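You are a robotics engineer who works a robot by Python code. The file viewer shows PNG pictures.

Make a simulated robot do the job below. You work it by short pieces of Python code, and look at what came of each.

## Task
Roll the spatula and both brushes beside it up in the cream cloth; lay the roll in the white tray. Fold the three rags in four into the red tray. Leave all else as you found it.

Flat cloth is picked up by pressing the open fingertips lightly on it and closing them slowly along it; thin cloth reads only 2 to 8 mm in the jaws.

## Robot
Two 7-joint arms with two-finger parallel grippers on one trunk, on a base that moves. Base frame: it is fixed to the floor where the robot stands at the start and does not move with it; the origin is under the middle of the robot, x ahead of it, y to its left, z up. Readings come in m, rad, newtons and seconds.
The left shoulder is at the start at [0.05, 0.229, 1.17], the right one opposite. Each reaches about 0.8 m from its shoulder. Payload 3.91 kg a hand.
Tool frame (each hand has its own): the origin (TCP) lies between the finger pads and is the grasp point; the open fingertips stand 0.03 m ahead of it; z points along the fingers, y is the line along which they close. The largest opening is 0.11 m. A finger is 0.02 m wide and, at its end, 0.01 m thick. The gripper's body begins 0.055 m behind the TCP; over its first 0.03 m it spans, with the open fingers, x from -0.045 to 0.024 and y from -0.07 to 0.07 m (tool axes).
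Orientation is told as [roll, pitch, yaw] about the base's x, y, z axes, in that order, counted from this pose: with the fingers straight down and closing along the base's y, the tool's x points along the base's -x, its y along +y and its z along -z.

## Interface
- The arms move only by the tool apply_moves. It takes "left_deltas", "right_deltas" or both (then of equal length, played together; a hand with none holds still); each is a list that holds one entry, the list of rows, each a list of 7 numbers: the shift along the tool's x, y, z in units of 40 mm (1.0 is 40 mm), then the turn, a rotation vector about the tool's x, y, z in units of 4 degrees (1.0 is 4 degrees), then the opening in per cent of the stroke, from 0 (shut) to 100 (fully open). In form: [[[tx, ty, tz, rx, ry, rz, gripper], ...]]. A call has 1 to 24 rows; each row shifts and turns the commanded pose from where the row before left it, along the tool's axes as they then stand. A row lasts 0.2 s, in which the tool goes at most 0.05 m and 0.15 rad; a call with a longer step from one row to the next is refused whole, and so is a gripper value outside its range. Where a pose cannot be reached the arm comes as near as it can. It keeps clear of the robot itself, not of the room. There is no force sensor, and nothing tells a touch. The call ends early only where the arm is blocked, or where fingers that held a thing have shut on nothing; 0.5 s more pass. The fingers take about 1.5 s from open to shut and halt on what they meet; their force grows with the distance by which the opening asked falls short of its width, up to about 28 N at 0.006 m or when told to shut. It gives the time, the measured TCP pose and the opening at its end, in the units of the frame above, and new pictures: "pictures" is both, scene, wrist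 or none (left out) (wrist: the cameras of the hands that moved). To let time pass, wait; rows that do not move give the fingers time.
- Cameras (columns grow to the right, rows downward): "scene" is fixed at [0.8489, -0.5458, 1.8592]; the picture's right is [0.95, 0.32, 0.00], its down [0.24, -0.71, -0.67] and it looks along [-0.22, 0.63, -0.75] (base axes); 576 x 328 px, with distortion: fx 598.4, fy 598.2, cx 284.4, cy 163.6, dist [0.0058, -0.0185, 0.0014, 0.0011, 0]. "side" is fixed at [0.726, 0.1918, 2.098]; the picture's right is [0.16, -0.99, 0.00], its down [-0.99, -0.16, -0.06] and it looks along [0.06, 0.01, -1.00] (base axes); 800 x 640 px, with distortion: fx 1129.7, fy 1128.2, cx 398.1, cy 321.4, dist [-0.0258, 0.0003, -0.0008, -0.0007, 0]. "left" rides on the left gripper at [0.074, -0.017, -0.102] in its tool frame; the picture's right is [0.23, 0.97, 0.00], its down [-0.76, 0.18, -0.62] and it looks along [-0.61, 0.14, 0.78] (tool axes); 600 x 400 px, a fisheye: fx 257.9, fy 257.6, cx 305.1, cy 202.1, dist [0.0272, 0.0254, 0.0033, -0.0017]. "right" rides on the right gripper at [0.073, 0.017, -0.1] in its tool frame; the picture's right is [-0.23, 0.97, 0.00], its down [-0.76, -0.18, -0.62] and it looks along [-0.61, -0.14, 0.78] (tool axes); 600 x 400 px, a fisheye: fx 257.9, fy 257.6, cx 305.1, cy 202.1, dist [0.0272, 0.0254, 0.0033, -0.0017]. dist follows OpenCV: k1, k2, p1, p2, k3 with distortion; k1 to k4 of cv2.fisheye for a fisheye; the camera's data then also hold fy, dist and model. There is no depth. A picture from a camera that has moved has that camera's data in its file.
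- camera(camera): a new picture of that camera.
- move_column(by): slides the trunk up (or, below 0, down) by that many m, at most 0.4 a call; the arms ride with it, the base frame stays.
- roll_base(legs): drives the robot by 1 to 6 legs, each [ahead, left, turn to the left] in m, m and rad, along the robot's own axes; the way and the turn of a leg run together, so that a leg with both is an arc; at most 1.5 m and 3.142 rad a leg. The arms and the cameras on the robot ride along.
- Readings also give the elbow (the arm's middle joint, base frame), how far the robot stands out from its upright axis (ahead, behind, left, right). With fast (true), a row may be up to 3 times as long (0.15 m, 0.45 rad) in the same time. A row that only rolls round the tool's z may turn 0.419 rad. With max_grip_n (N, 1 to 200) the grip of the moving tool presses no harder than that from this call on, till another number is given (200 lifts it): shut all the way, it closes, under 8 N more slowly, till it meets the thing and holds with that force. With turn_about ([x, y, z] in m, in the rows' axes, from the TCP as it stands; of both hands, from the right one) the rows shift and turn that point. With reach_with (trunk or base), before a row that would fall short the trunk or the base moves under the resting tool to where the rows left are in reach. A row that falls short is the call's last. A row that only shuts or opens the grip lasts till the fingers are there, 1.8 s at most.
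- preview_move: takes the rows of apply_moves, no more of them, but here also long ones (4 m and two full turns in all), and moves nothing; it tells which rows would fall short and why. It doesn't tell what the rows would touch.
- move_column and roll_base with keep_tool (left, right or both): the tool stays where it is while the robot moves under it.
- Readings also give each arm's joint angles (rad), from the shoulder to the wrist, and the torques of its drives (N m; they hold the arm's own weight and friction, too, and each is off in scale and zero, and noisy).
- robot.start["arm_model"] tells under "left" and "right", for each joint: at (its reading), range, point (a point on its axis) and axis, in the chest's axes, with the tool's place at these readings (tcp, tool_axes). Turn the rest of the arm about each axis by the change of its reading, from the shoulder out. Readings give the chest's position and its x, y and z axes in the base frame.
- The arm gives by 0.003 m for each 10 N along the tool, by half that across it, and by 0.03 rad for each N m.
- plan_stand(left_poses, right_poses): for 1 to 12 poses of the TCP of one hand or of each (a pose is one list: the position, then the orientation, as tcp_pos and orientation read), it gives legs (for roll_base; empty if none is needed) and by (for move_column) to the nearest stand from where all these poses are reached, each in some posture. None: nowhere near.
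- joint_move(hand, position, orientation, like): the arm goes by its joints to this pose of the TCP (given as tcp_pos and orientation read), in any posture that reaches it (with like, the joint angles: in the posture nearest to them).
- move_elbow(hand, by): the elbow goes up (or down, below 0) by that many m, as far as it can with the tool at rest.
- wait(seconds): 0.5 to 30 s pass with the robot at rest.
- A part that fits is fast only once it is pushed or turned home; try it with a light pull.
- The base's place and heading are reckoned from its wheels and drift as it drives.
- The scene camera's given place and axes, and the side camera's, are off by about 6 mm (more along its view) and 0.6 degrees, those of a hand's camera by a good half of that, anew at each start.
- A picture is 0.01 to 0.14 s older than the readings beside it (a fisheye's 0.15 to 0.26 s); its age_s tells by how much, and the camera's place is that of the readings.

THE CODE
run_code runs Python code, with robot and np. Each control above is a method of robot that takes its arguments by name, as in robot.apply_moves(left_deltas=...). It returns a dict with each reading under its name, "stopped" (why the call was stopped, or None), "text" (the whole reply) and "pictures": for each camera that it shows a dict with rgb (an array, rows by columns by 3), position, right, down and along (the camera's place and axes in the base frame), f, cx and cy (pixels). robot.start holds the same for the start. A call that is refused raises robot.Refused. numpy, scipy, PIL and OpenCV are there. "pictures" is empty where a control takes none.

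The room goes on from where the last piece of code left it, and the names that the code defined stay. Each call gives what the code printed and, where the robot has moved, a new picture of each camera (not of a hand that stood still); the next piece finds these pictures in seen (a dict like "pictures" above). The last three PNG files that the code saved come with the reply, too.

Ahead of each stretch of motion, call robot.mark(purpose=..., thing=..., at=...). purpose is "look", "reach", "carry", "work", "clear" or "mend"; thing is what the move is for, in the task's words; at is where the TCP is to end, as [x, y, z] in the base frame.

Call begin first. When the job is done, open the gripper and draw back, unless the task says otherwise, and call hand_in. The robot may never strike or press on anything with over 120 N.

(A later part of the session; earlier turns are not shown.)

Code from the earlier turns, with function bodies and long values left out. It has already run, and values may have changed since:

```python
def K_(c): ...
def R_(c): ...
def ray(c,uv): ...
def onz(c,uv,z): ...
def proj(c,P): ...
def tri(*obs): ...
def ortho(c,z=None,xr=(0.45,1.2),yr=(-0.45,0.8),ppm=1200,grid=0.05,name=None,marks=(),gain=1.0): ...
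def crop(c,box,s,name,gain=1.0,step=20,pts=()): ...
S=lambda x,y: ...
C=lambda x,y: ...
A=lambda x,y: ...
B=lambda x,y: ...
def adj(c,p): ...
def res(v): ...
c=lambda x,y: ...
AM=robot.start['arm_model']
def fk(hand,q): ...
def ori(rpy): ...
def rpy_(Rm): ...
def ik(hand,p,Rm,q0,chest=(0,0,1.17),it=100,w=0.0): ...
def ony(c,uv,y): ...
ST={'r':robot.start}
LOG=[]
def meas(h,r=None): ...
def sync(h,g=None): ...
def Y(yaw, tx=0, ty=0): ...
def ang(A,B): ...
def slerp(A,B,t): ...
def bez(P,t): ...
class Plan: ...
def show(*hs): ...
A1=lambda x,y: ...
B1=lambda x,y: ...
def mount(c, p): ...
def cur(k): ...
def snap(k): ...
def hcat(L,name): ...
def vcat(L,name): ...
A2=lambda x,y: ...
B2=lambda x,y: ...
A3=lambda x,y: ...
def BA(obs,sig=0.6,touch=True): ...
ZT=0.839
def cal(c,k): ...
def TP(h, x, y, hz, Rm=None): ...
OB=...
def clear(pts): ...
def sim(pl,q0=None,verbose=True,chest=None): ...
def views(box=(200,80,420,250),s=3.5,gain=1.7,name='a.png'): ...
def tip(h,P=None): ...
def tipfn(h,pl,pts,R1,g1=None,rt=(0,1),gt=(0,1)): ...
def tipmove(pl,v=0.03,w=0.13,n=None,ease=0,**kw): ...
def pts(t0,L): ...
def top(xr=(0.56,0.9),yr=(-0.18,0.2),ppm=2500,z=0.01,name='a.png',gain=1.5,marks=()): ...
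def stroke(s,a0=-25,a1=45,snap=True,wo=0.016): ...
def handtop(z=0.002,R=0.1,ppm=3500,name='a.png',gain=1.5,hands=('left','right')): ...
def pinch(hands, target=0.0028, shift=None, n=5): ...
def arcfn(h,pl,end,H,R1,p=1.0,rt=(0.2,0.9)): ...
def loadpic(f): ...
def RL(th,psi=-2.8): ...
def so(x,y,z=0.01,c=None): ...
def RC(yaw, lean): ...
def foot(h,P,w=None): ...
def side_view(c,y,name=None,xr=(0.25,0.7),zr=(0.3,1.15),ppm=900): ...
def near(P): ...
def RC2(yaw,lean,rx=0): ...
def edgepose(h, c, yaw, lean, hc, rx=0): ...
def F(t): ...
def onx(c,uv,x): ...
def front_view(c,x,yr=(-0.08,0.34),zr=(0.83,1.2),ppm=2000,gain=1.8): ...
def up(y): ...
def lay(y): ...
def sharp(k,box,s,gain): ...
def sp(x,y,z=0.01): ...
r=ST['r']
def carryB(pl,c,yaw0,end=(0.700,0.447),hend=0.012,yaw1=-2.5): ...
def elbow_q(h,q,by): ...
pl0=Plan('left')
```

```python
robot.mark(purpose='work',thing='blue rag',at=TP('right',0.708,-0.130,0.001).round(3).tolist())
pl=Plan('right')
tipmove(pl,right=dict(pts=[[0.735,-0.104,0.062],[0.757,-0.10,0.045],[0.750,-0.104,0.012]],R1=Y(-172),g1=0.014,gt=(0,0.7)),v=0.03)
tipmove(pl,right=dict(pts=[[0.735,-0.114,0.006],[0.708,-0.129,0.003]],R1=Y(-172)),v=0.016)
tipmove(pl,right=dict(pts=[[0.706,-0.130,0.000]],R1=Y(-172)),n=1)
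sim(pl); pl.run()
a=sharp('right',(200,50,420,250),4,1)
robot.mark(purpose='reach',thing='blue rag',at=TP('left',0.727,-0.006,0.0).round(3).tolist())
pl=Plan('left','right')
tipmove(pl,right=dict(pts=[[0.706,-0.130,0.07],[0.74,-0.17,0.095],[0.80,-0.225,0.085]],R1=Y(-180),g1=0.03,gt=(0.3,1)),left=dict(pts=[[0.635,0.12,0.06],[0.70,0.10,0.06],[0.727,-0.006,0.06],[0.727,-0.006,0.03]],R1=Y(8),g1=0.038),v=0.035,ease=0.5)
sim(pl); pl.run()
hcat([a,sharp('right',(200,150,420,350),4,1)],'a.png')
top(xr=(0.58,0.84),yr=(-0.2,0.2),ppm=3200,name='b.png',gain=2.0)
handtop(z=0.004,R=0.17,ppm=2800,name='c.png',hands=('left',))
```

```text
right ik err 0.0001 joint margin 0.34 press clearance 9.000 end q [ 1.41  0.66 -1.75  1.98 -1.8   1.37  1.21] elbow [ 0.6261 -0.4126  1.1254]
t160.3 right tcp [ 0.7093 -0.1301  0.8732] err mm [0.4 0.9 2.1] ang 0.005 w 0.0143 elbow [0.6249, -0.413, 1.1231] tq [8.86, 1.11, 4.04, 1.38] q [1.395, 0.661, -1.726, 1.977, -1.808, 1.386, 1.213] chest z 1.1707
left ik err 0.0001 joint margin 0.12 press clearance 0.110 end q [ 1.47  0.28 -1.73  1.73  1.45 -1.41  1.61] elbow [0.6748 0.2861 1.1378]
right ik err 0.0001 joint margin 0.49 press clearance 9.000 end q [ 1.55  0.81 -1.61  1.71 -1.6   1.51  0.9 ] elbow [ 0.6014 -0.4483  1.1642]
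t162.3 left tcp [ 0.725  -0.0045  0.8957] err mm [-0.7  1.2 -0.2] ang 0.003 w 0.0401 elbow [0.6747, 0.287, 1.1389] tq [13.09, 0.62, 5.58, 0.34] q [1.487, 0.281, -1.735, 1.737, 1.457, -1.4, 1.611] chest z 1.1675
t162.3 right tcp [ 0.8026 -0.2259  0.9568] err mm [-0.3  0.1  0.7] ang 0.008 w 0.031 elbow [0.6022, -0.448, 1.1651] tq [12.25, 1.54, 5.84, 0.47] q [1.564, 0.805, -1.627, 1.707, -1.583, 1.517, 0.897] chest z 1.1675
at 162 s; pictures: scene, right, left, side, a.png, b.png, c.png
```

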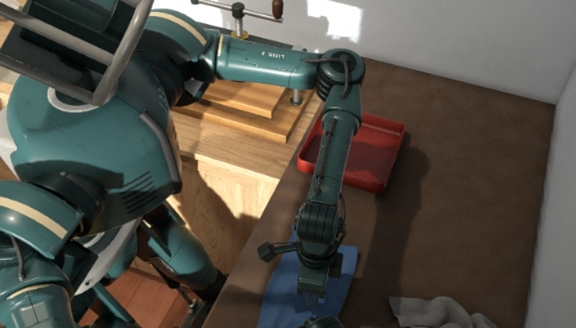

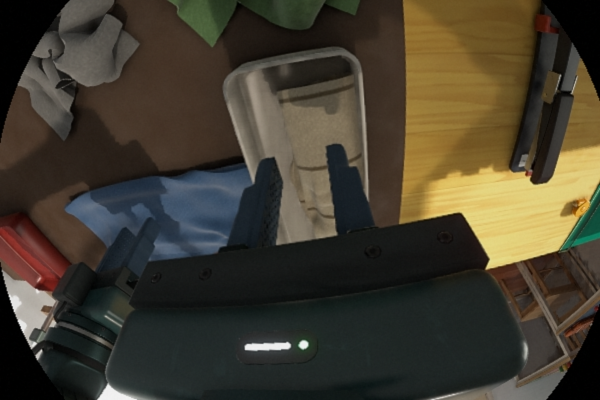

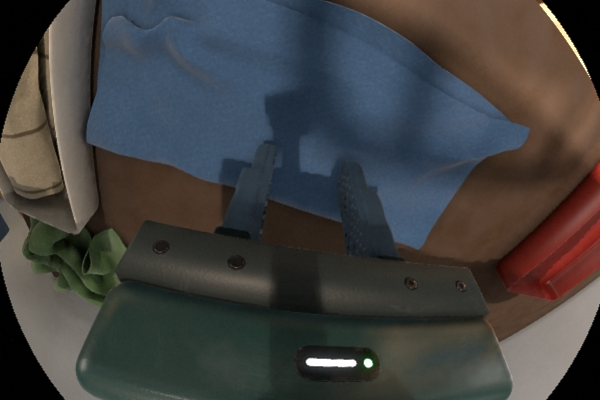

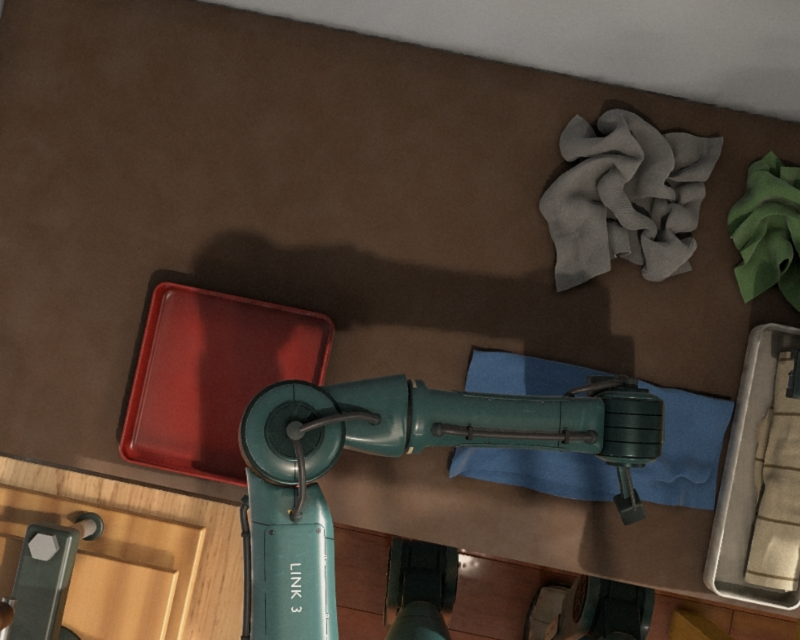

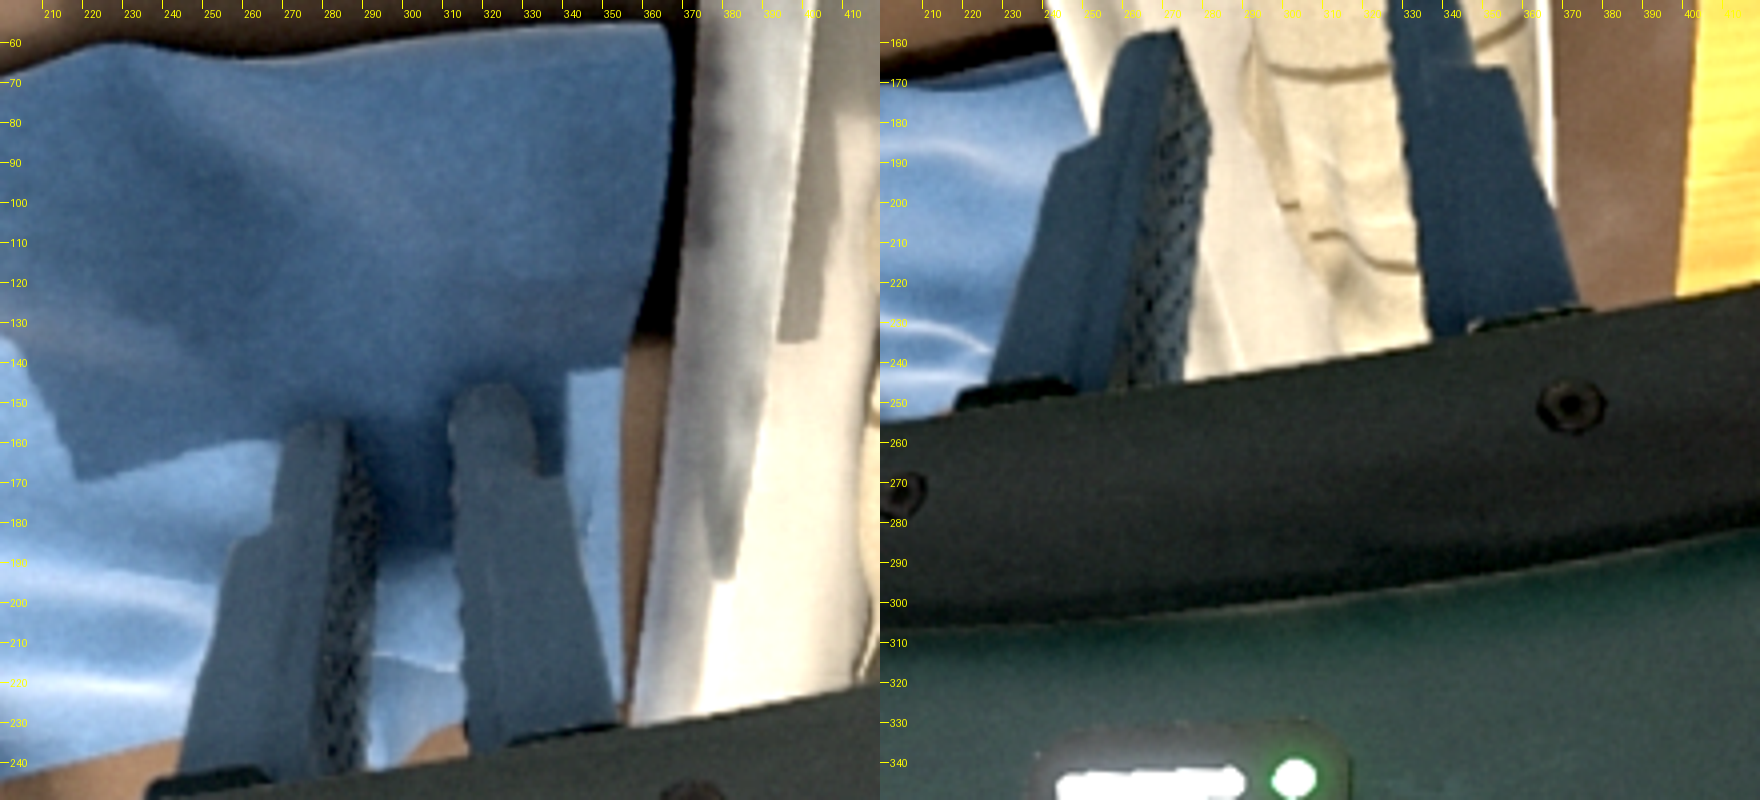

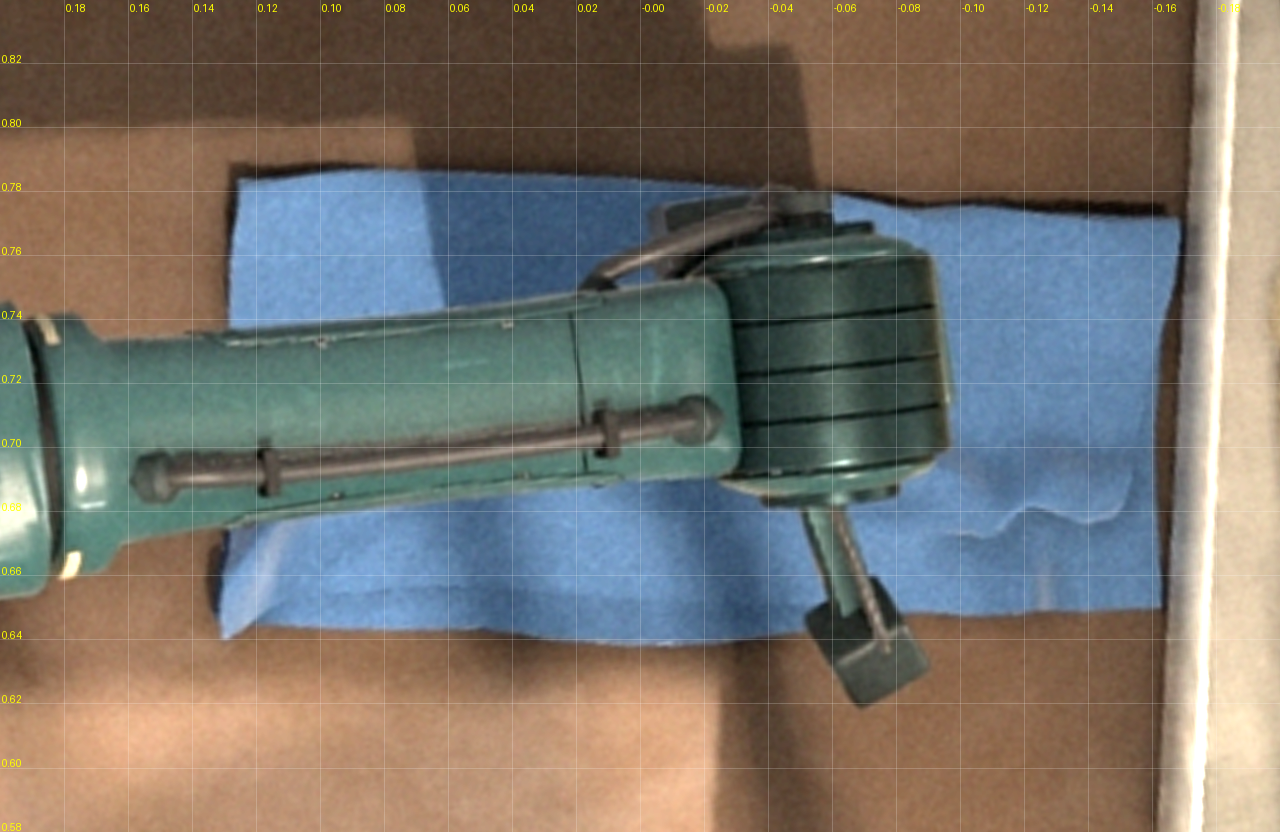

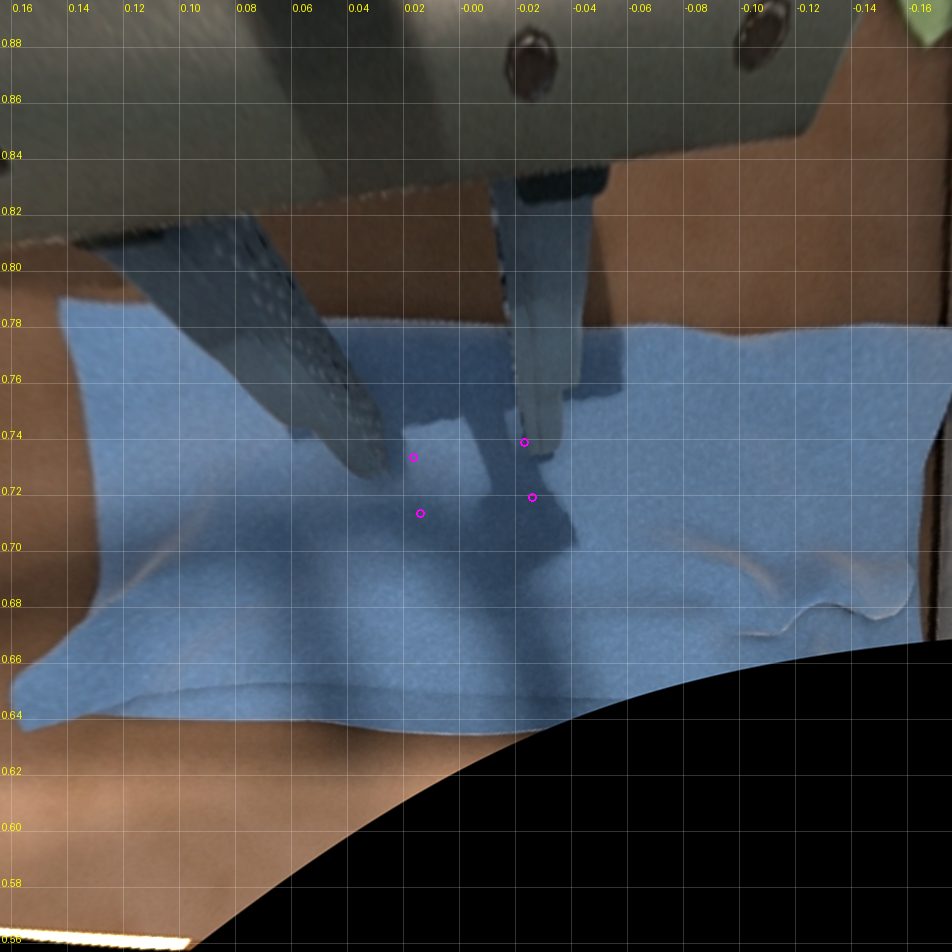

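```python
def avg(k,n=4):
    cs=[snap(k) for i in range(n)]; c=dict(cs[0]); c['rgb']=np.mean([x['rgb'].astype(float) for x in cs],0).round().astype(np.uint8); return c
def zoom(c,box,s,p=(1,99)):
    im=c['rgb'][box[1]:box[3],box[0]:box[2]].astype(float); lo,hi=np.percentile(im,p[0]),np.percentile(im,p[1]); full=np.clip((c['rgb']-lo)/(hi-lo),0,1)**0.9*255
    return crop(full.astype(np.uint8),box,s,None,step=10)
cL=avg('left'); cS=avg('side'); cR=avg('right')
zoom(cL,(80,0,240,90),9).save('a.png')
u=sp(0.68,-0.125); zoom(cS,(int(u[0])-50,int(u[1])-40,int(u[0])+50,int(u[1])+40),11).save('b.png')
zoom(cR,(150,150,280,270),8).save('c.png')
```

```text
at 162 s; pictures: a.png, b.png, c.png
```

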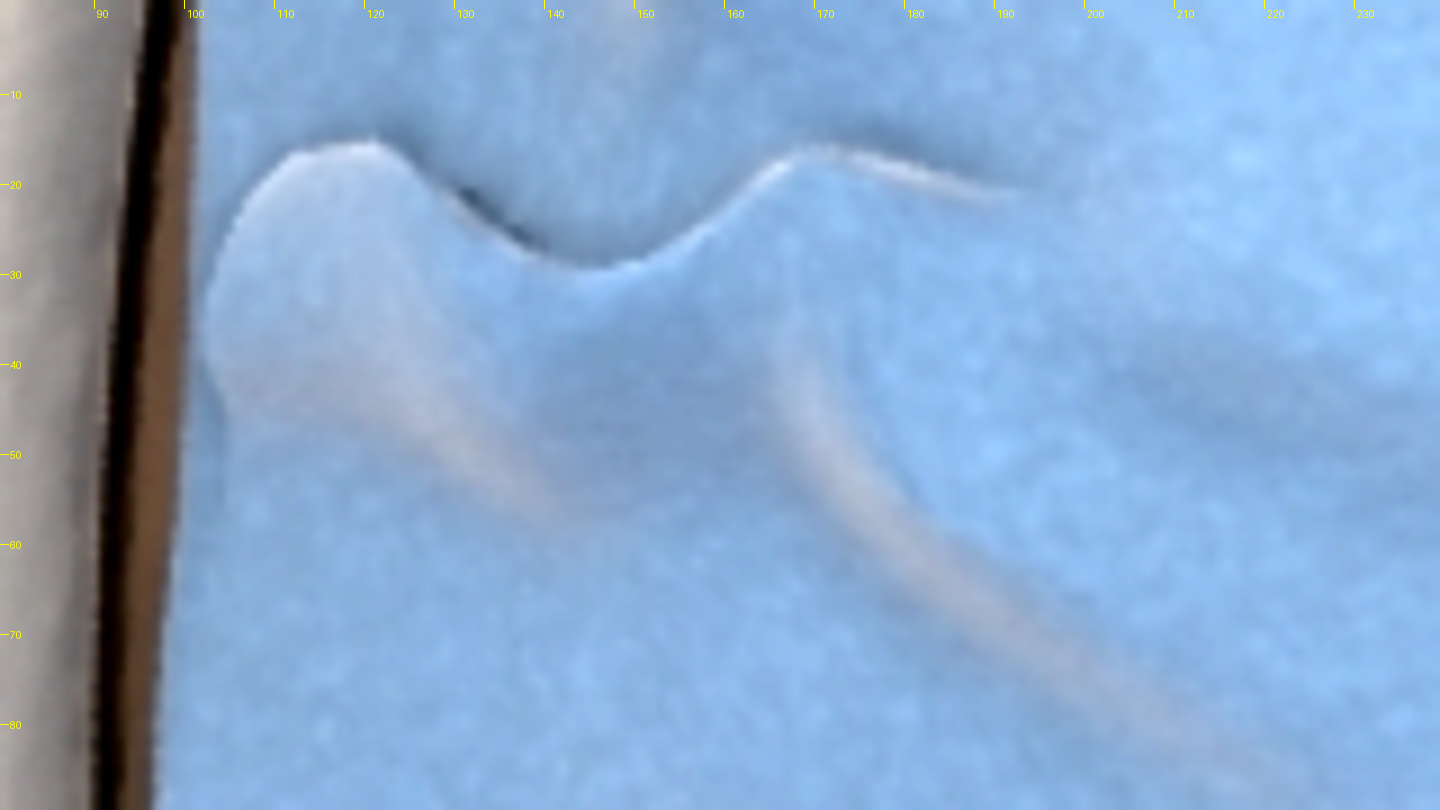

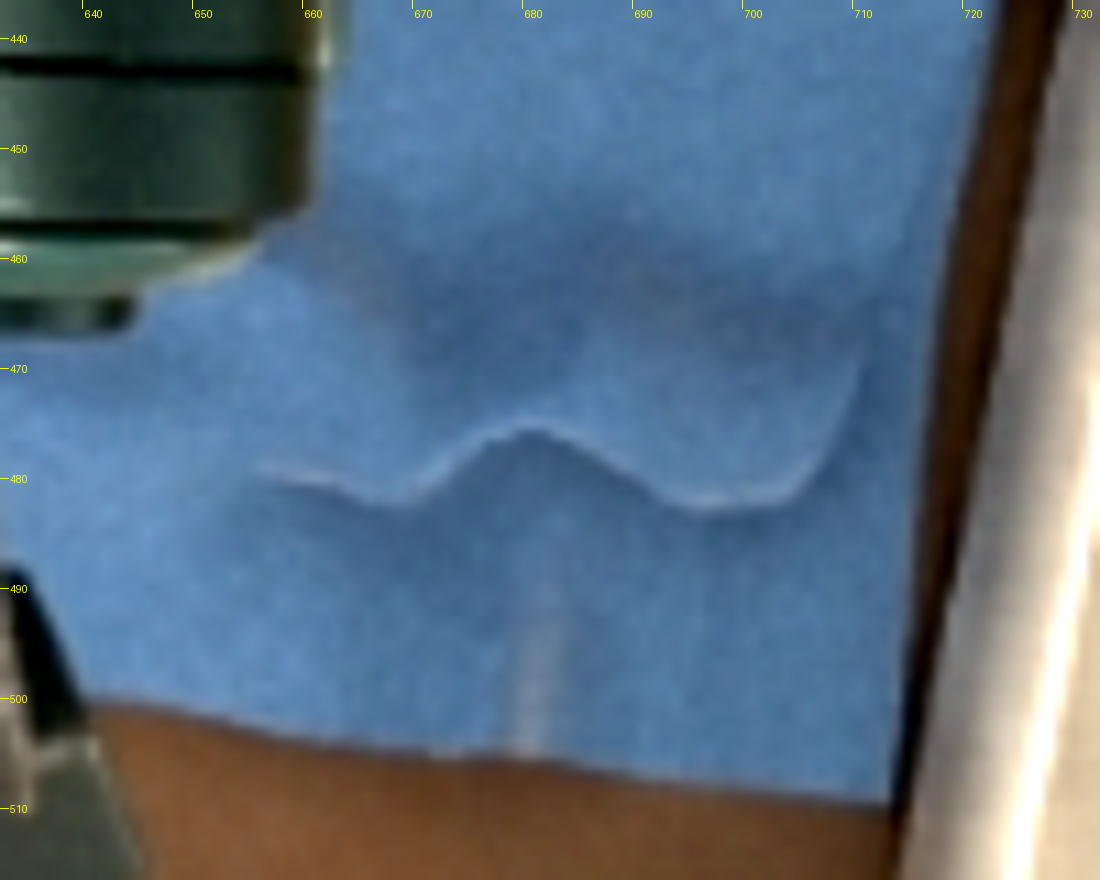

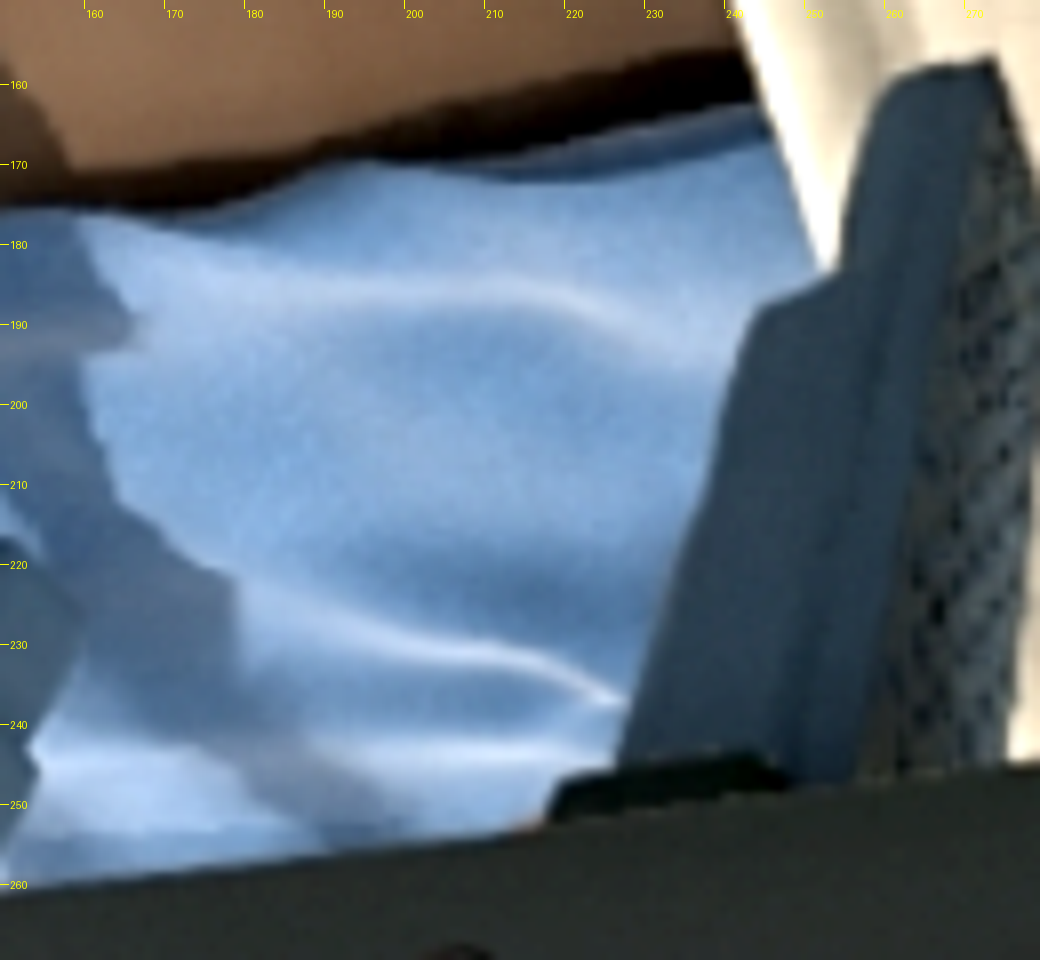

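```python
robot.mark(purpose='reach',thing='blue rag',at=TP('left',0.712,-0.020,0.0).round(3).tolist())
pl=Plan('left')
tipmove(pl,left=dict(pts=[[0.712,-0.020,0.024],[0.712,-0.020,0.010]],R1=Y(-1.5),g1=0.038),v=0.02,w=0.09)
tipmove(pl,left=dict(pts=[[0.712,-0.020,-0.002]],R1=Y(-1.5)),n=2)
pl.run()
r=pinch(['left'],target=0.0035)
zoom(snap('left'),(150,40,450,260),4).save('a.png')
top(xr=(0.58,0.84),yr=(-0.2,0.2),ppm=3200,name='b.png',gain=2.0)
```

```text
t163.7 left tcp [ 0.7101 -0.0193  0.8694] err mm [-0.6  0.4  5.5] ang 0.010 w 0.0372 elbow [0.6762, 0.2739, 1.1231] tq [8.36, -0.2, 1.96, -1.04] q [1.438, 0.237, -1.77, 1.73, 1.401, -1.356, 1.494] chest z 1.1676
t165.9 left tcp [ 0.7106 -0.019   0.8694] err mm [-0.1  0.7  3.5] ang 0.006 w 0.0025 elbow [0.6761, 0.2731, 1.1229] tq [9.2, -0.93, 2.6, 0.12] q [1.438, 0.236, -1.768, 1.726, 1.401, -1.365, 1.491] chest z 1.1676
at 166 s; pictures: scene, left, side, a.png, b.png
```

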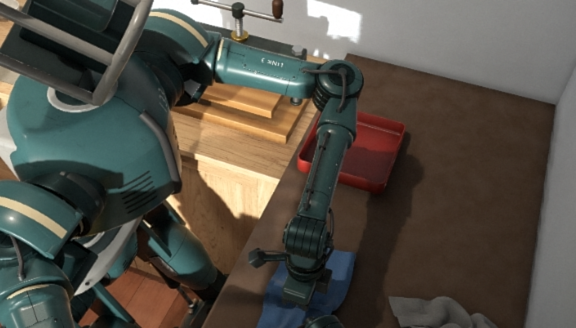

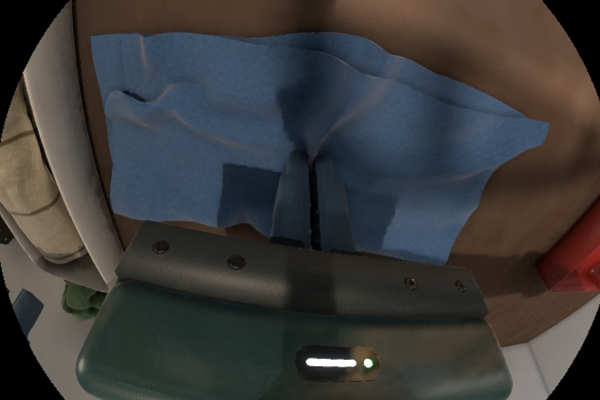

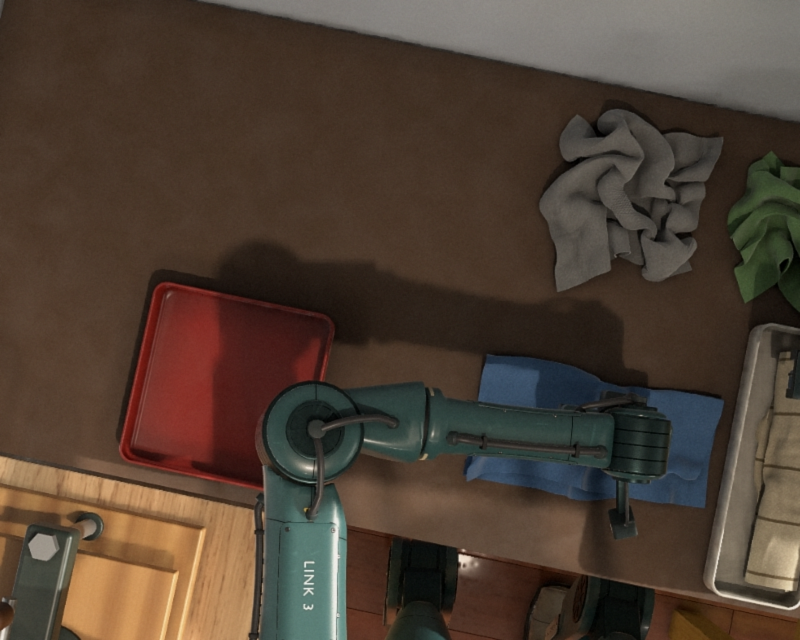

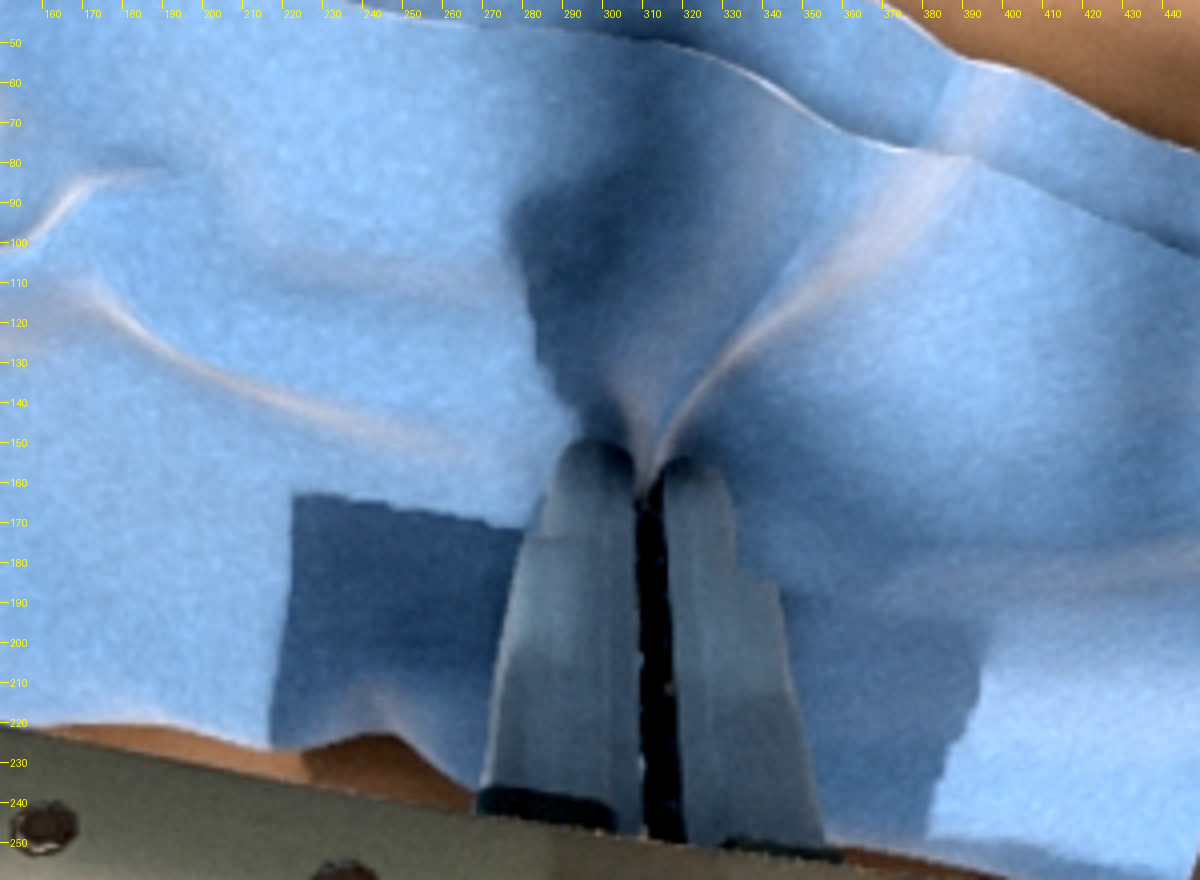

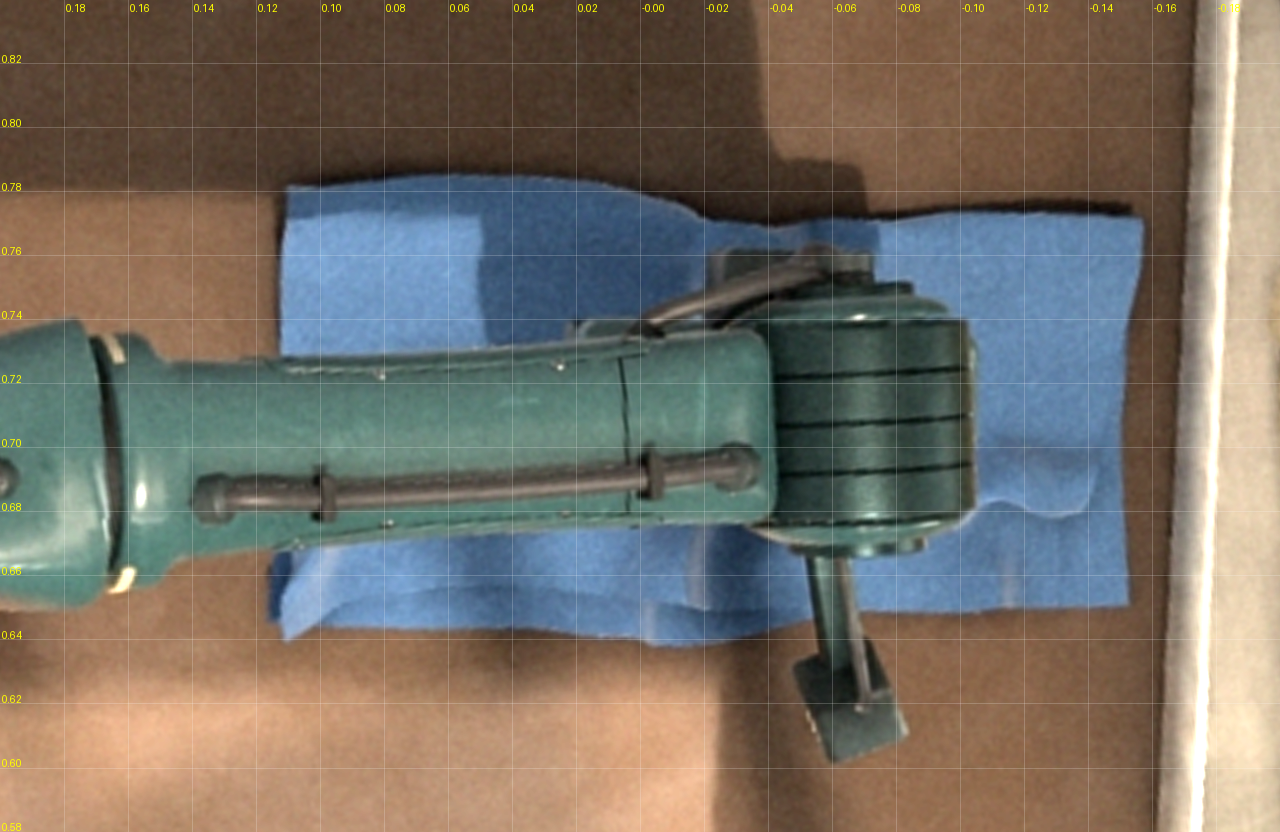

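```python
robot.mark(purpose='work',thing='blue rag',at=TP('left',0.712,-0.018,0.145).round(3).tolist())
pl=Plan('left'); tipmove(pl,left=dict(pts=[[0.712,-0.019,0.042]],R1=Y(-1.5)),v=0.02); pl.run()
zoom(snap('left'),(50,0,580,300),2.6).save('a.png')
hcat([zoom(snap('scene'),(240,220,380,328),6),zoom(snap('right'),(40,150,260,300),4.3)],'b.png')
top(xr=(0.58,0.84),yr=(-0.2,0.2),ppm=3200,name='c.png',gain=2.0)
```

```text
t166.9 left tcp [ 0.7101 -0.0178  0.9078] err mm [-0.6  0.9 -0.1] ang 0.005 w 0.0023 elbow [0.678, 0.277, 1.1469] tq [12.67, 0.56, 5.53, -0.48] q [1.503, 0.25, -1.728, 1.765, 1.47, -1.412, 1.499] chest z 1.1711
at 167 s; pictures: scene, left, side, a.png, b.png, c.png
```

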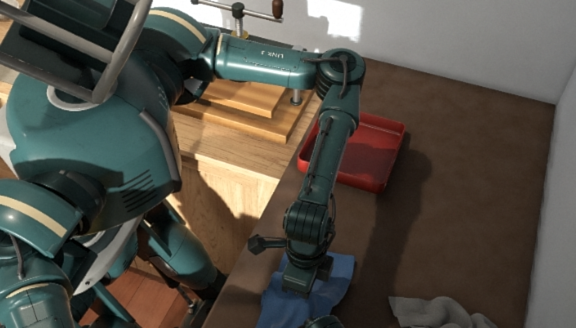

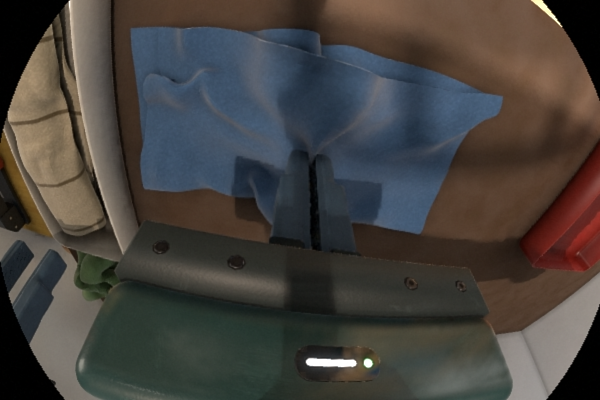

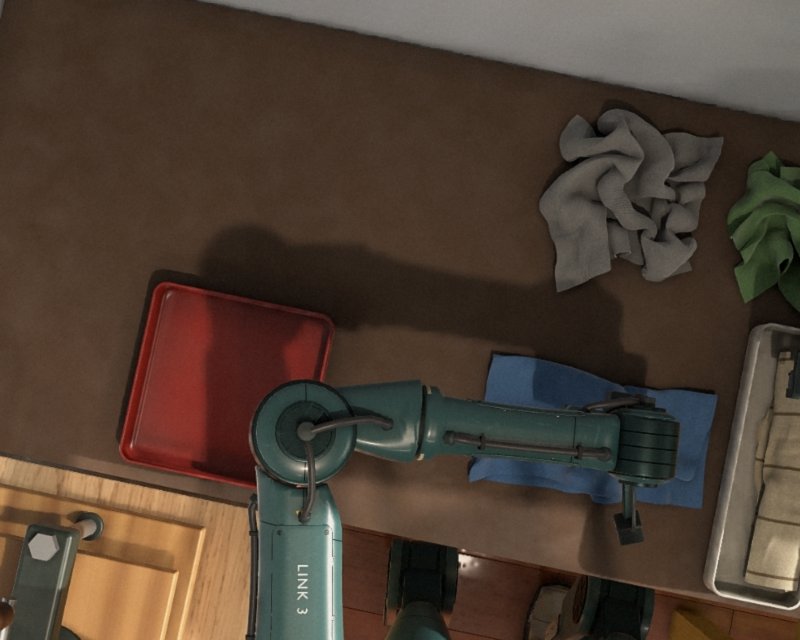

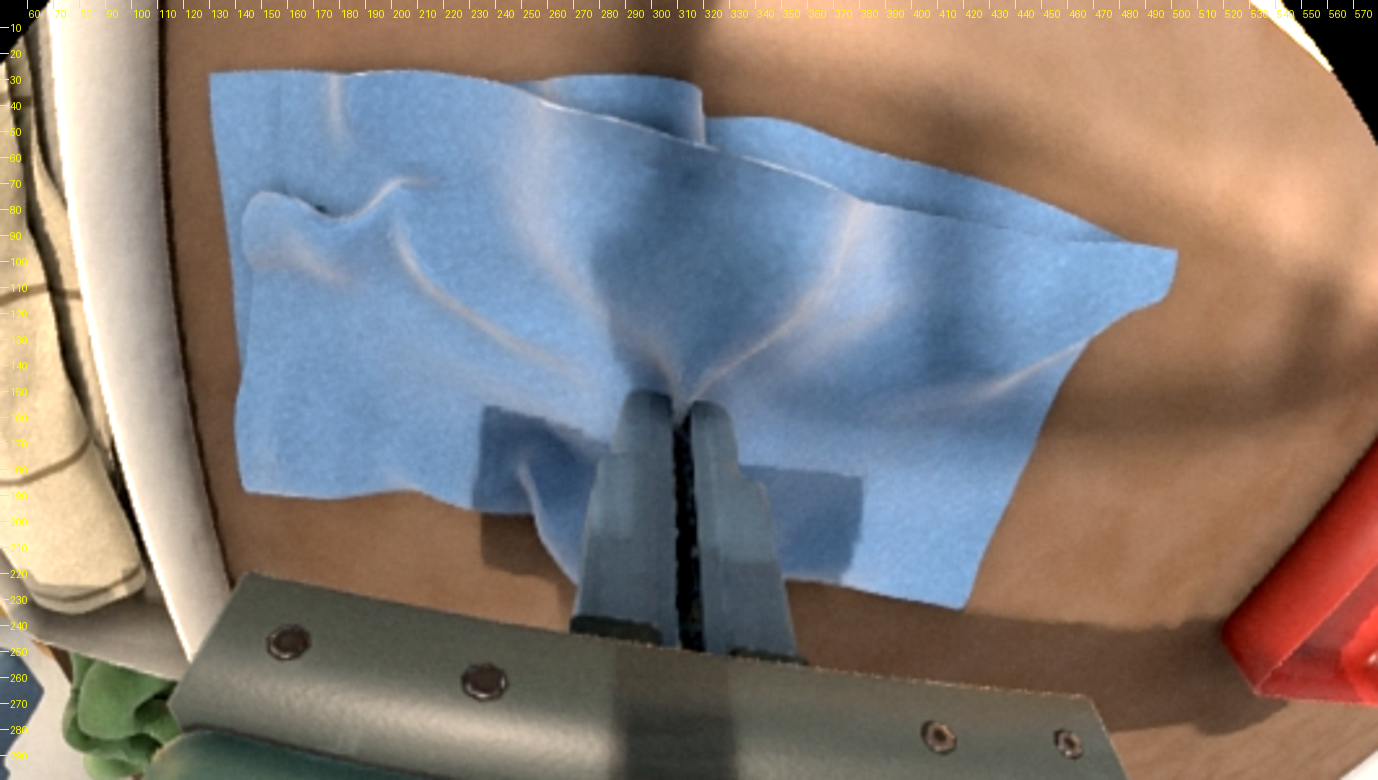

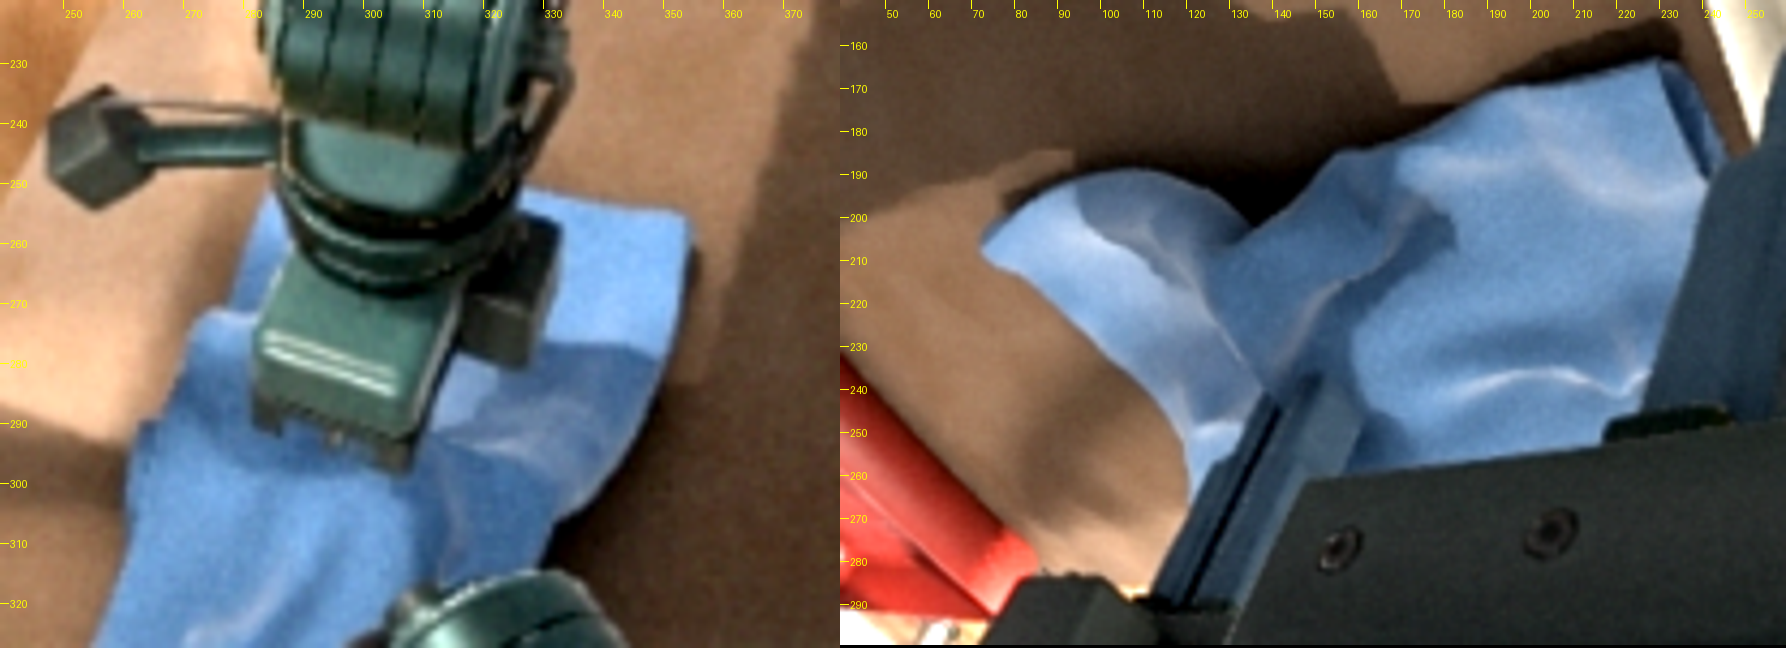

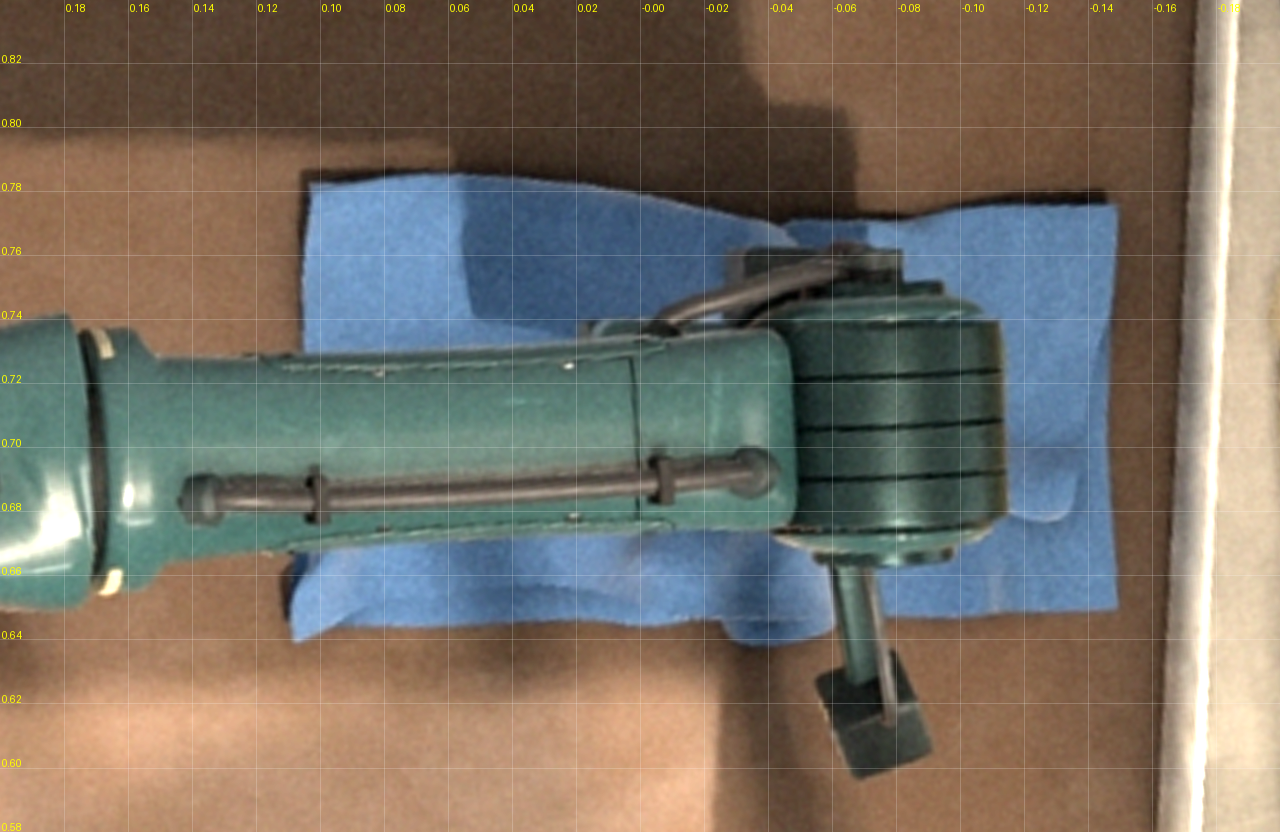

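```python
cL=snap('left'); cS=snap('side'); cC=snap('scene'); cR=snap('right')
u=sp(0.645,-0.02); zoom(cS,(int(u[0])-50,int(u[1])-30,int(u[0])+50,int(u[1])+30),12).save('a.png')
zoom(cL,(220,10,400,110),7).save('b.png')
for uv in [(245,31),(280,29),(305,28),(317,31),(320,45),(345,45),(370,56),(400,63),(280,45),(320,57),(375,77)]:
    print(uv,[np.round(onz(cL,uv,ZT+z)[:2],3).tolist() for z in (0.0,0.02,0.04,0.06)])
print(cL['position'])
zoom(cC,(245,250,315,328),12).save('c.png')
```

```text
(245, 31) [[0.645, -0.071], [0.644, -0.067], [0.643, -0.063], [0.642, -0.059]]
(280, 29) [[0.641, -0.05], [0.64, -0.048], [0.639, -0.046], [0.639, -0.045]]
(305, 28) [[0.637, -0.034], [0.637, -0.034], [0.637, -0.034], [0.637, -0.035]]
(317, 31) [[0.637, -0.026], [0.637, -0.027], [0.637, -0.028], [0.637, -0.029]]
(320, 45) [[0.646, -0.023], [0.645, -0.024], [0.644, -0.025], [0.642, -0.027]]
(345, 45) [[0.642, -0.007], [0.641, -0.01], [0.641, -0.013], [0.64, -0.017]]
(370, 56) [[0.645, 0.011], [0.644, 0.006], [0.643, 0.001], [0.642, -0.005]]
(400, 63) [[0.644, 0.033], [0.643, 0.025], [0.642, 0.017], [0.641, 0.01]]
(280, 45) [[0.651, -0.048], [0.649, -0.046], [0.647, -0.045], [0.646, -0.044]]
(320, 57) [[0.654, -0.021], [0.652, -0.023], [0.65, -0.024], [0.648, -0.026]]
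(375, 77) [[0.658, 0.019], [0.656, 0.012], [0.653, 0.006], [0.65, 0.0]]
[ 0.6354 -0.0352  1.016 ]
at 167 s; pictures: a.png, b.png, c.png
```

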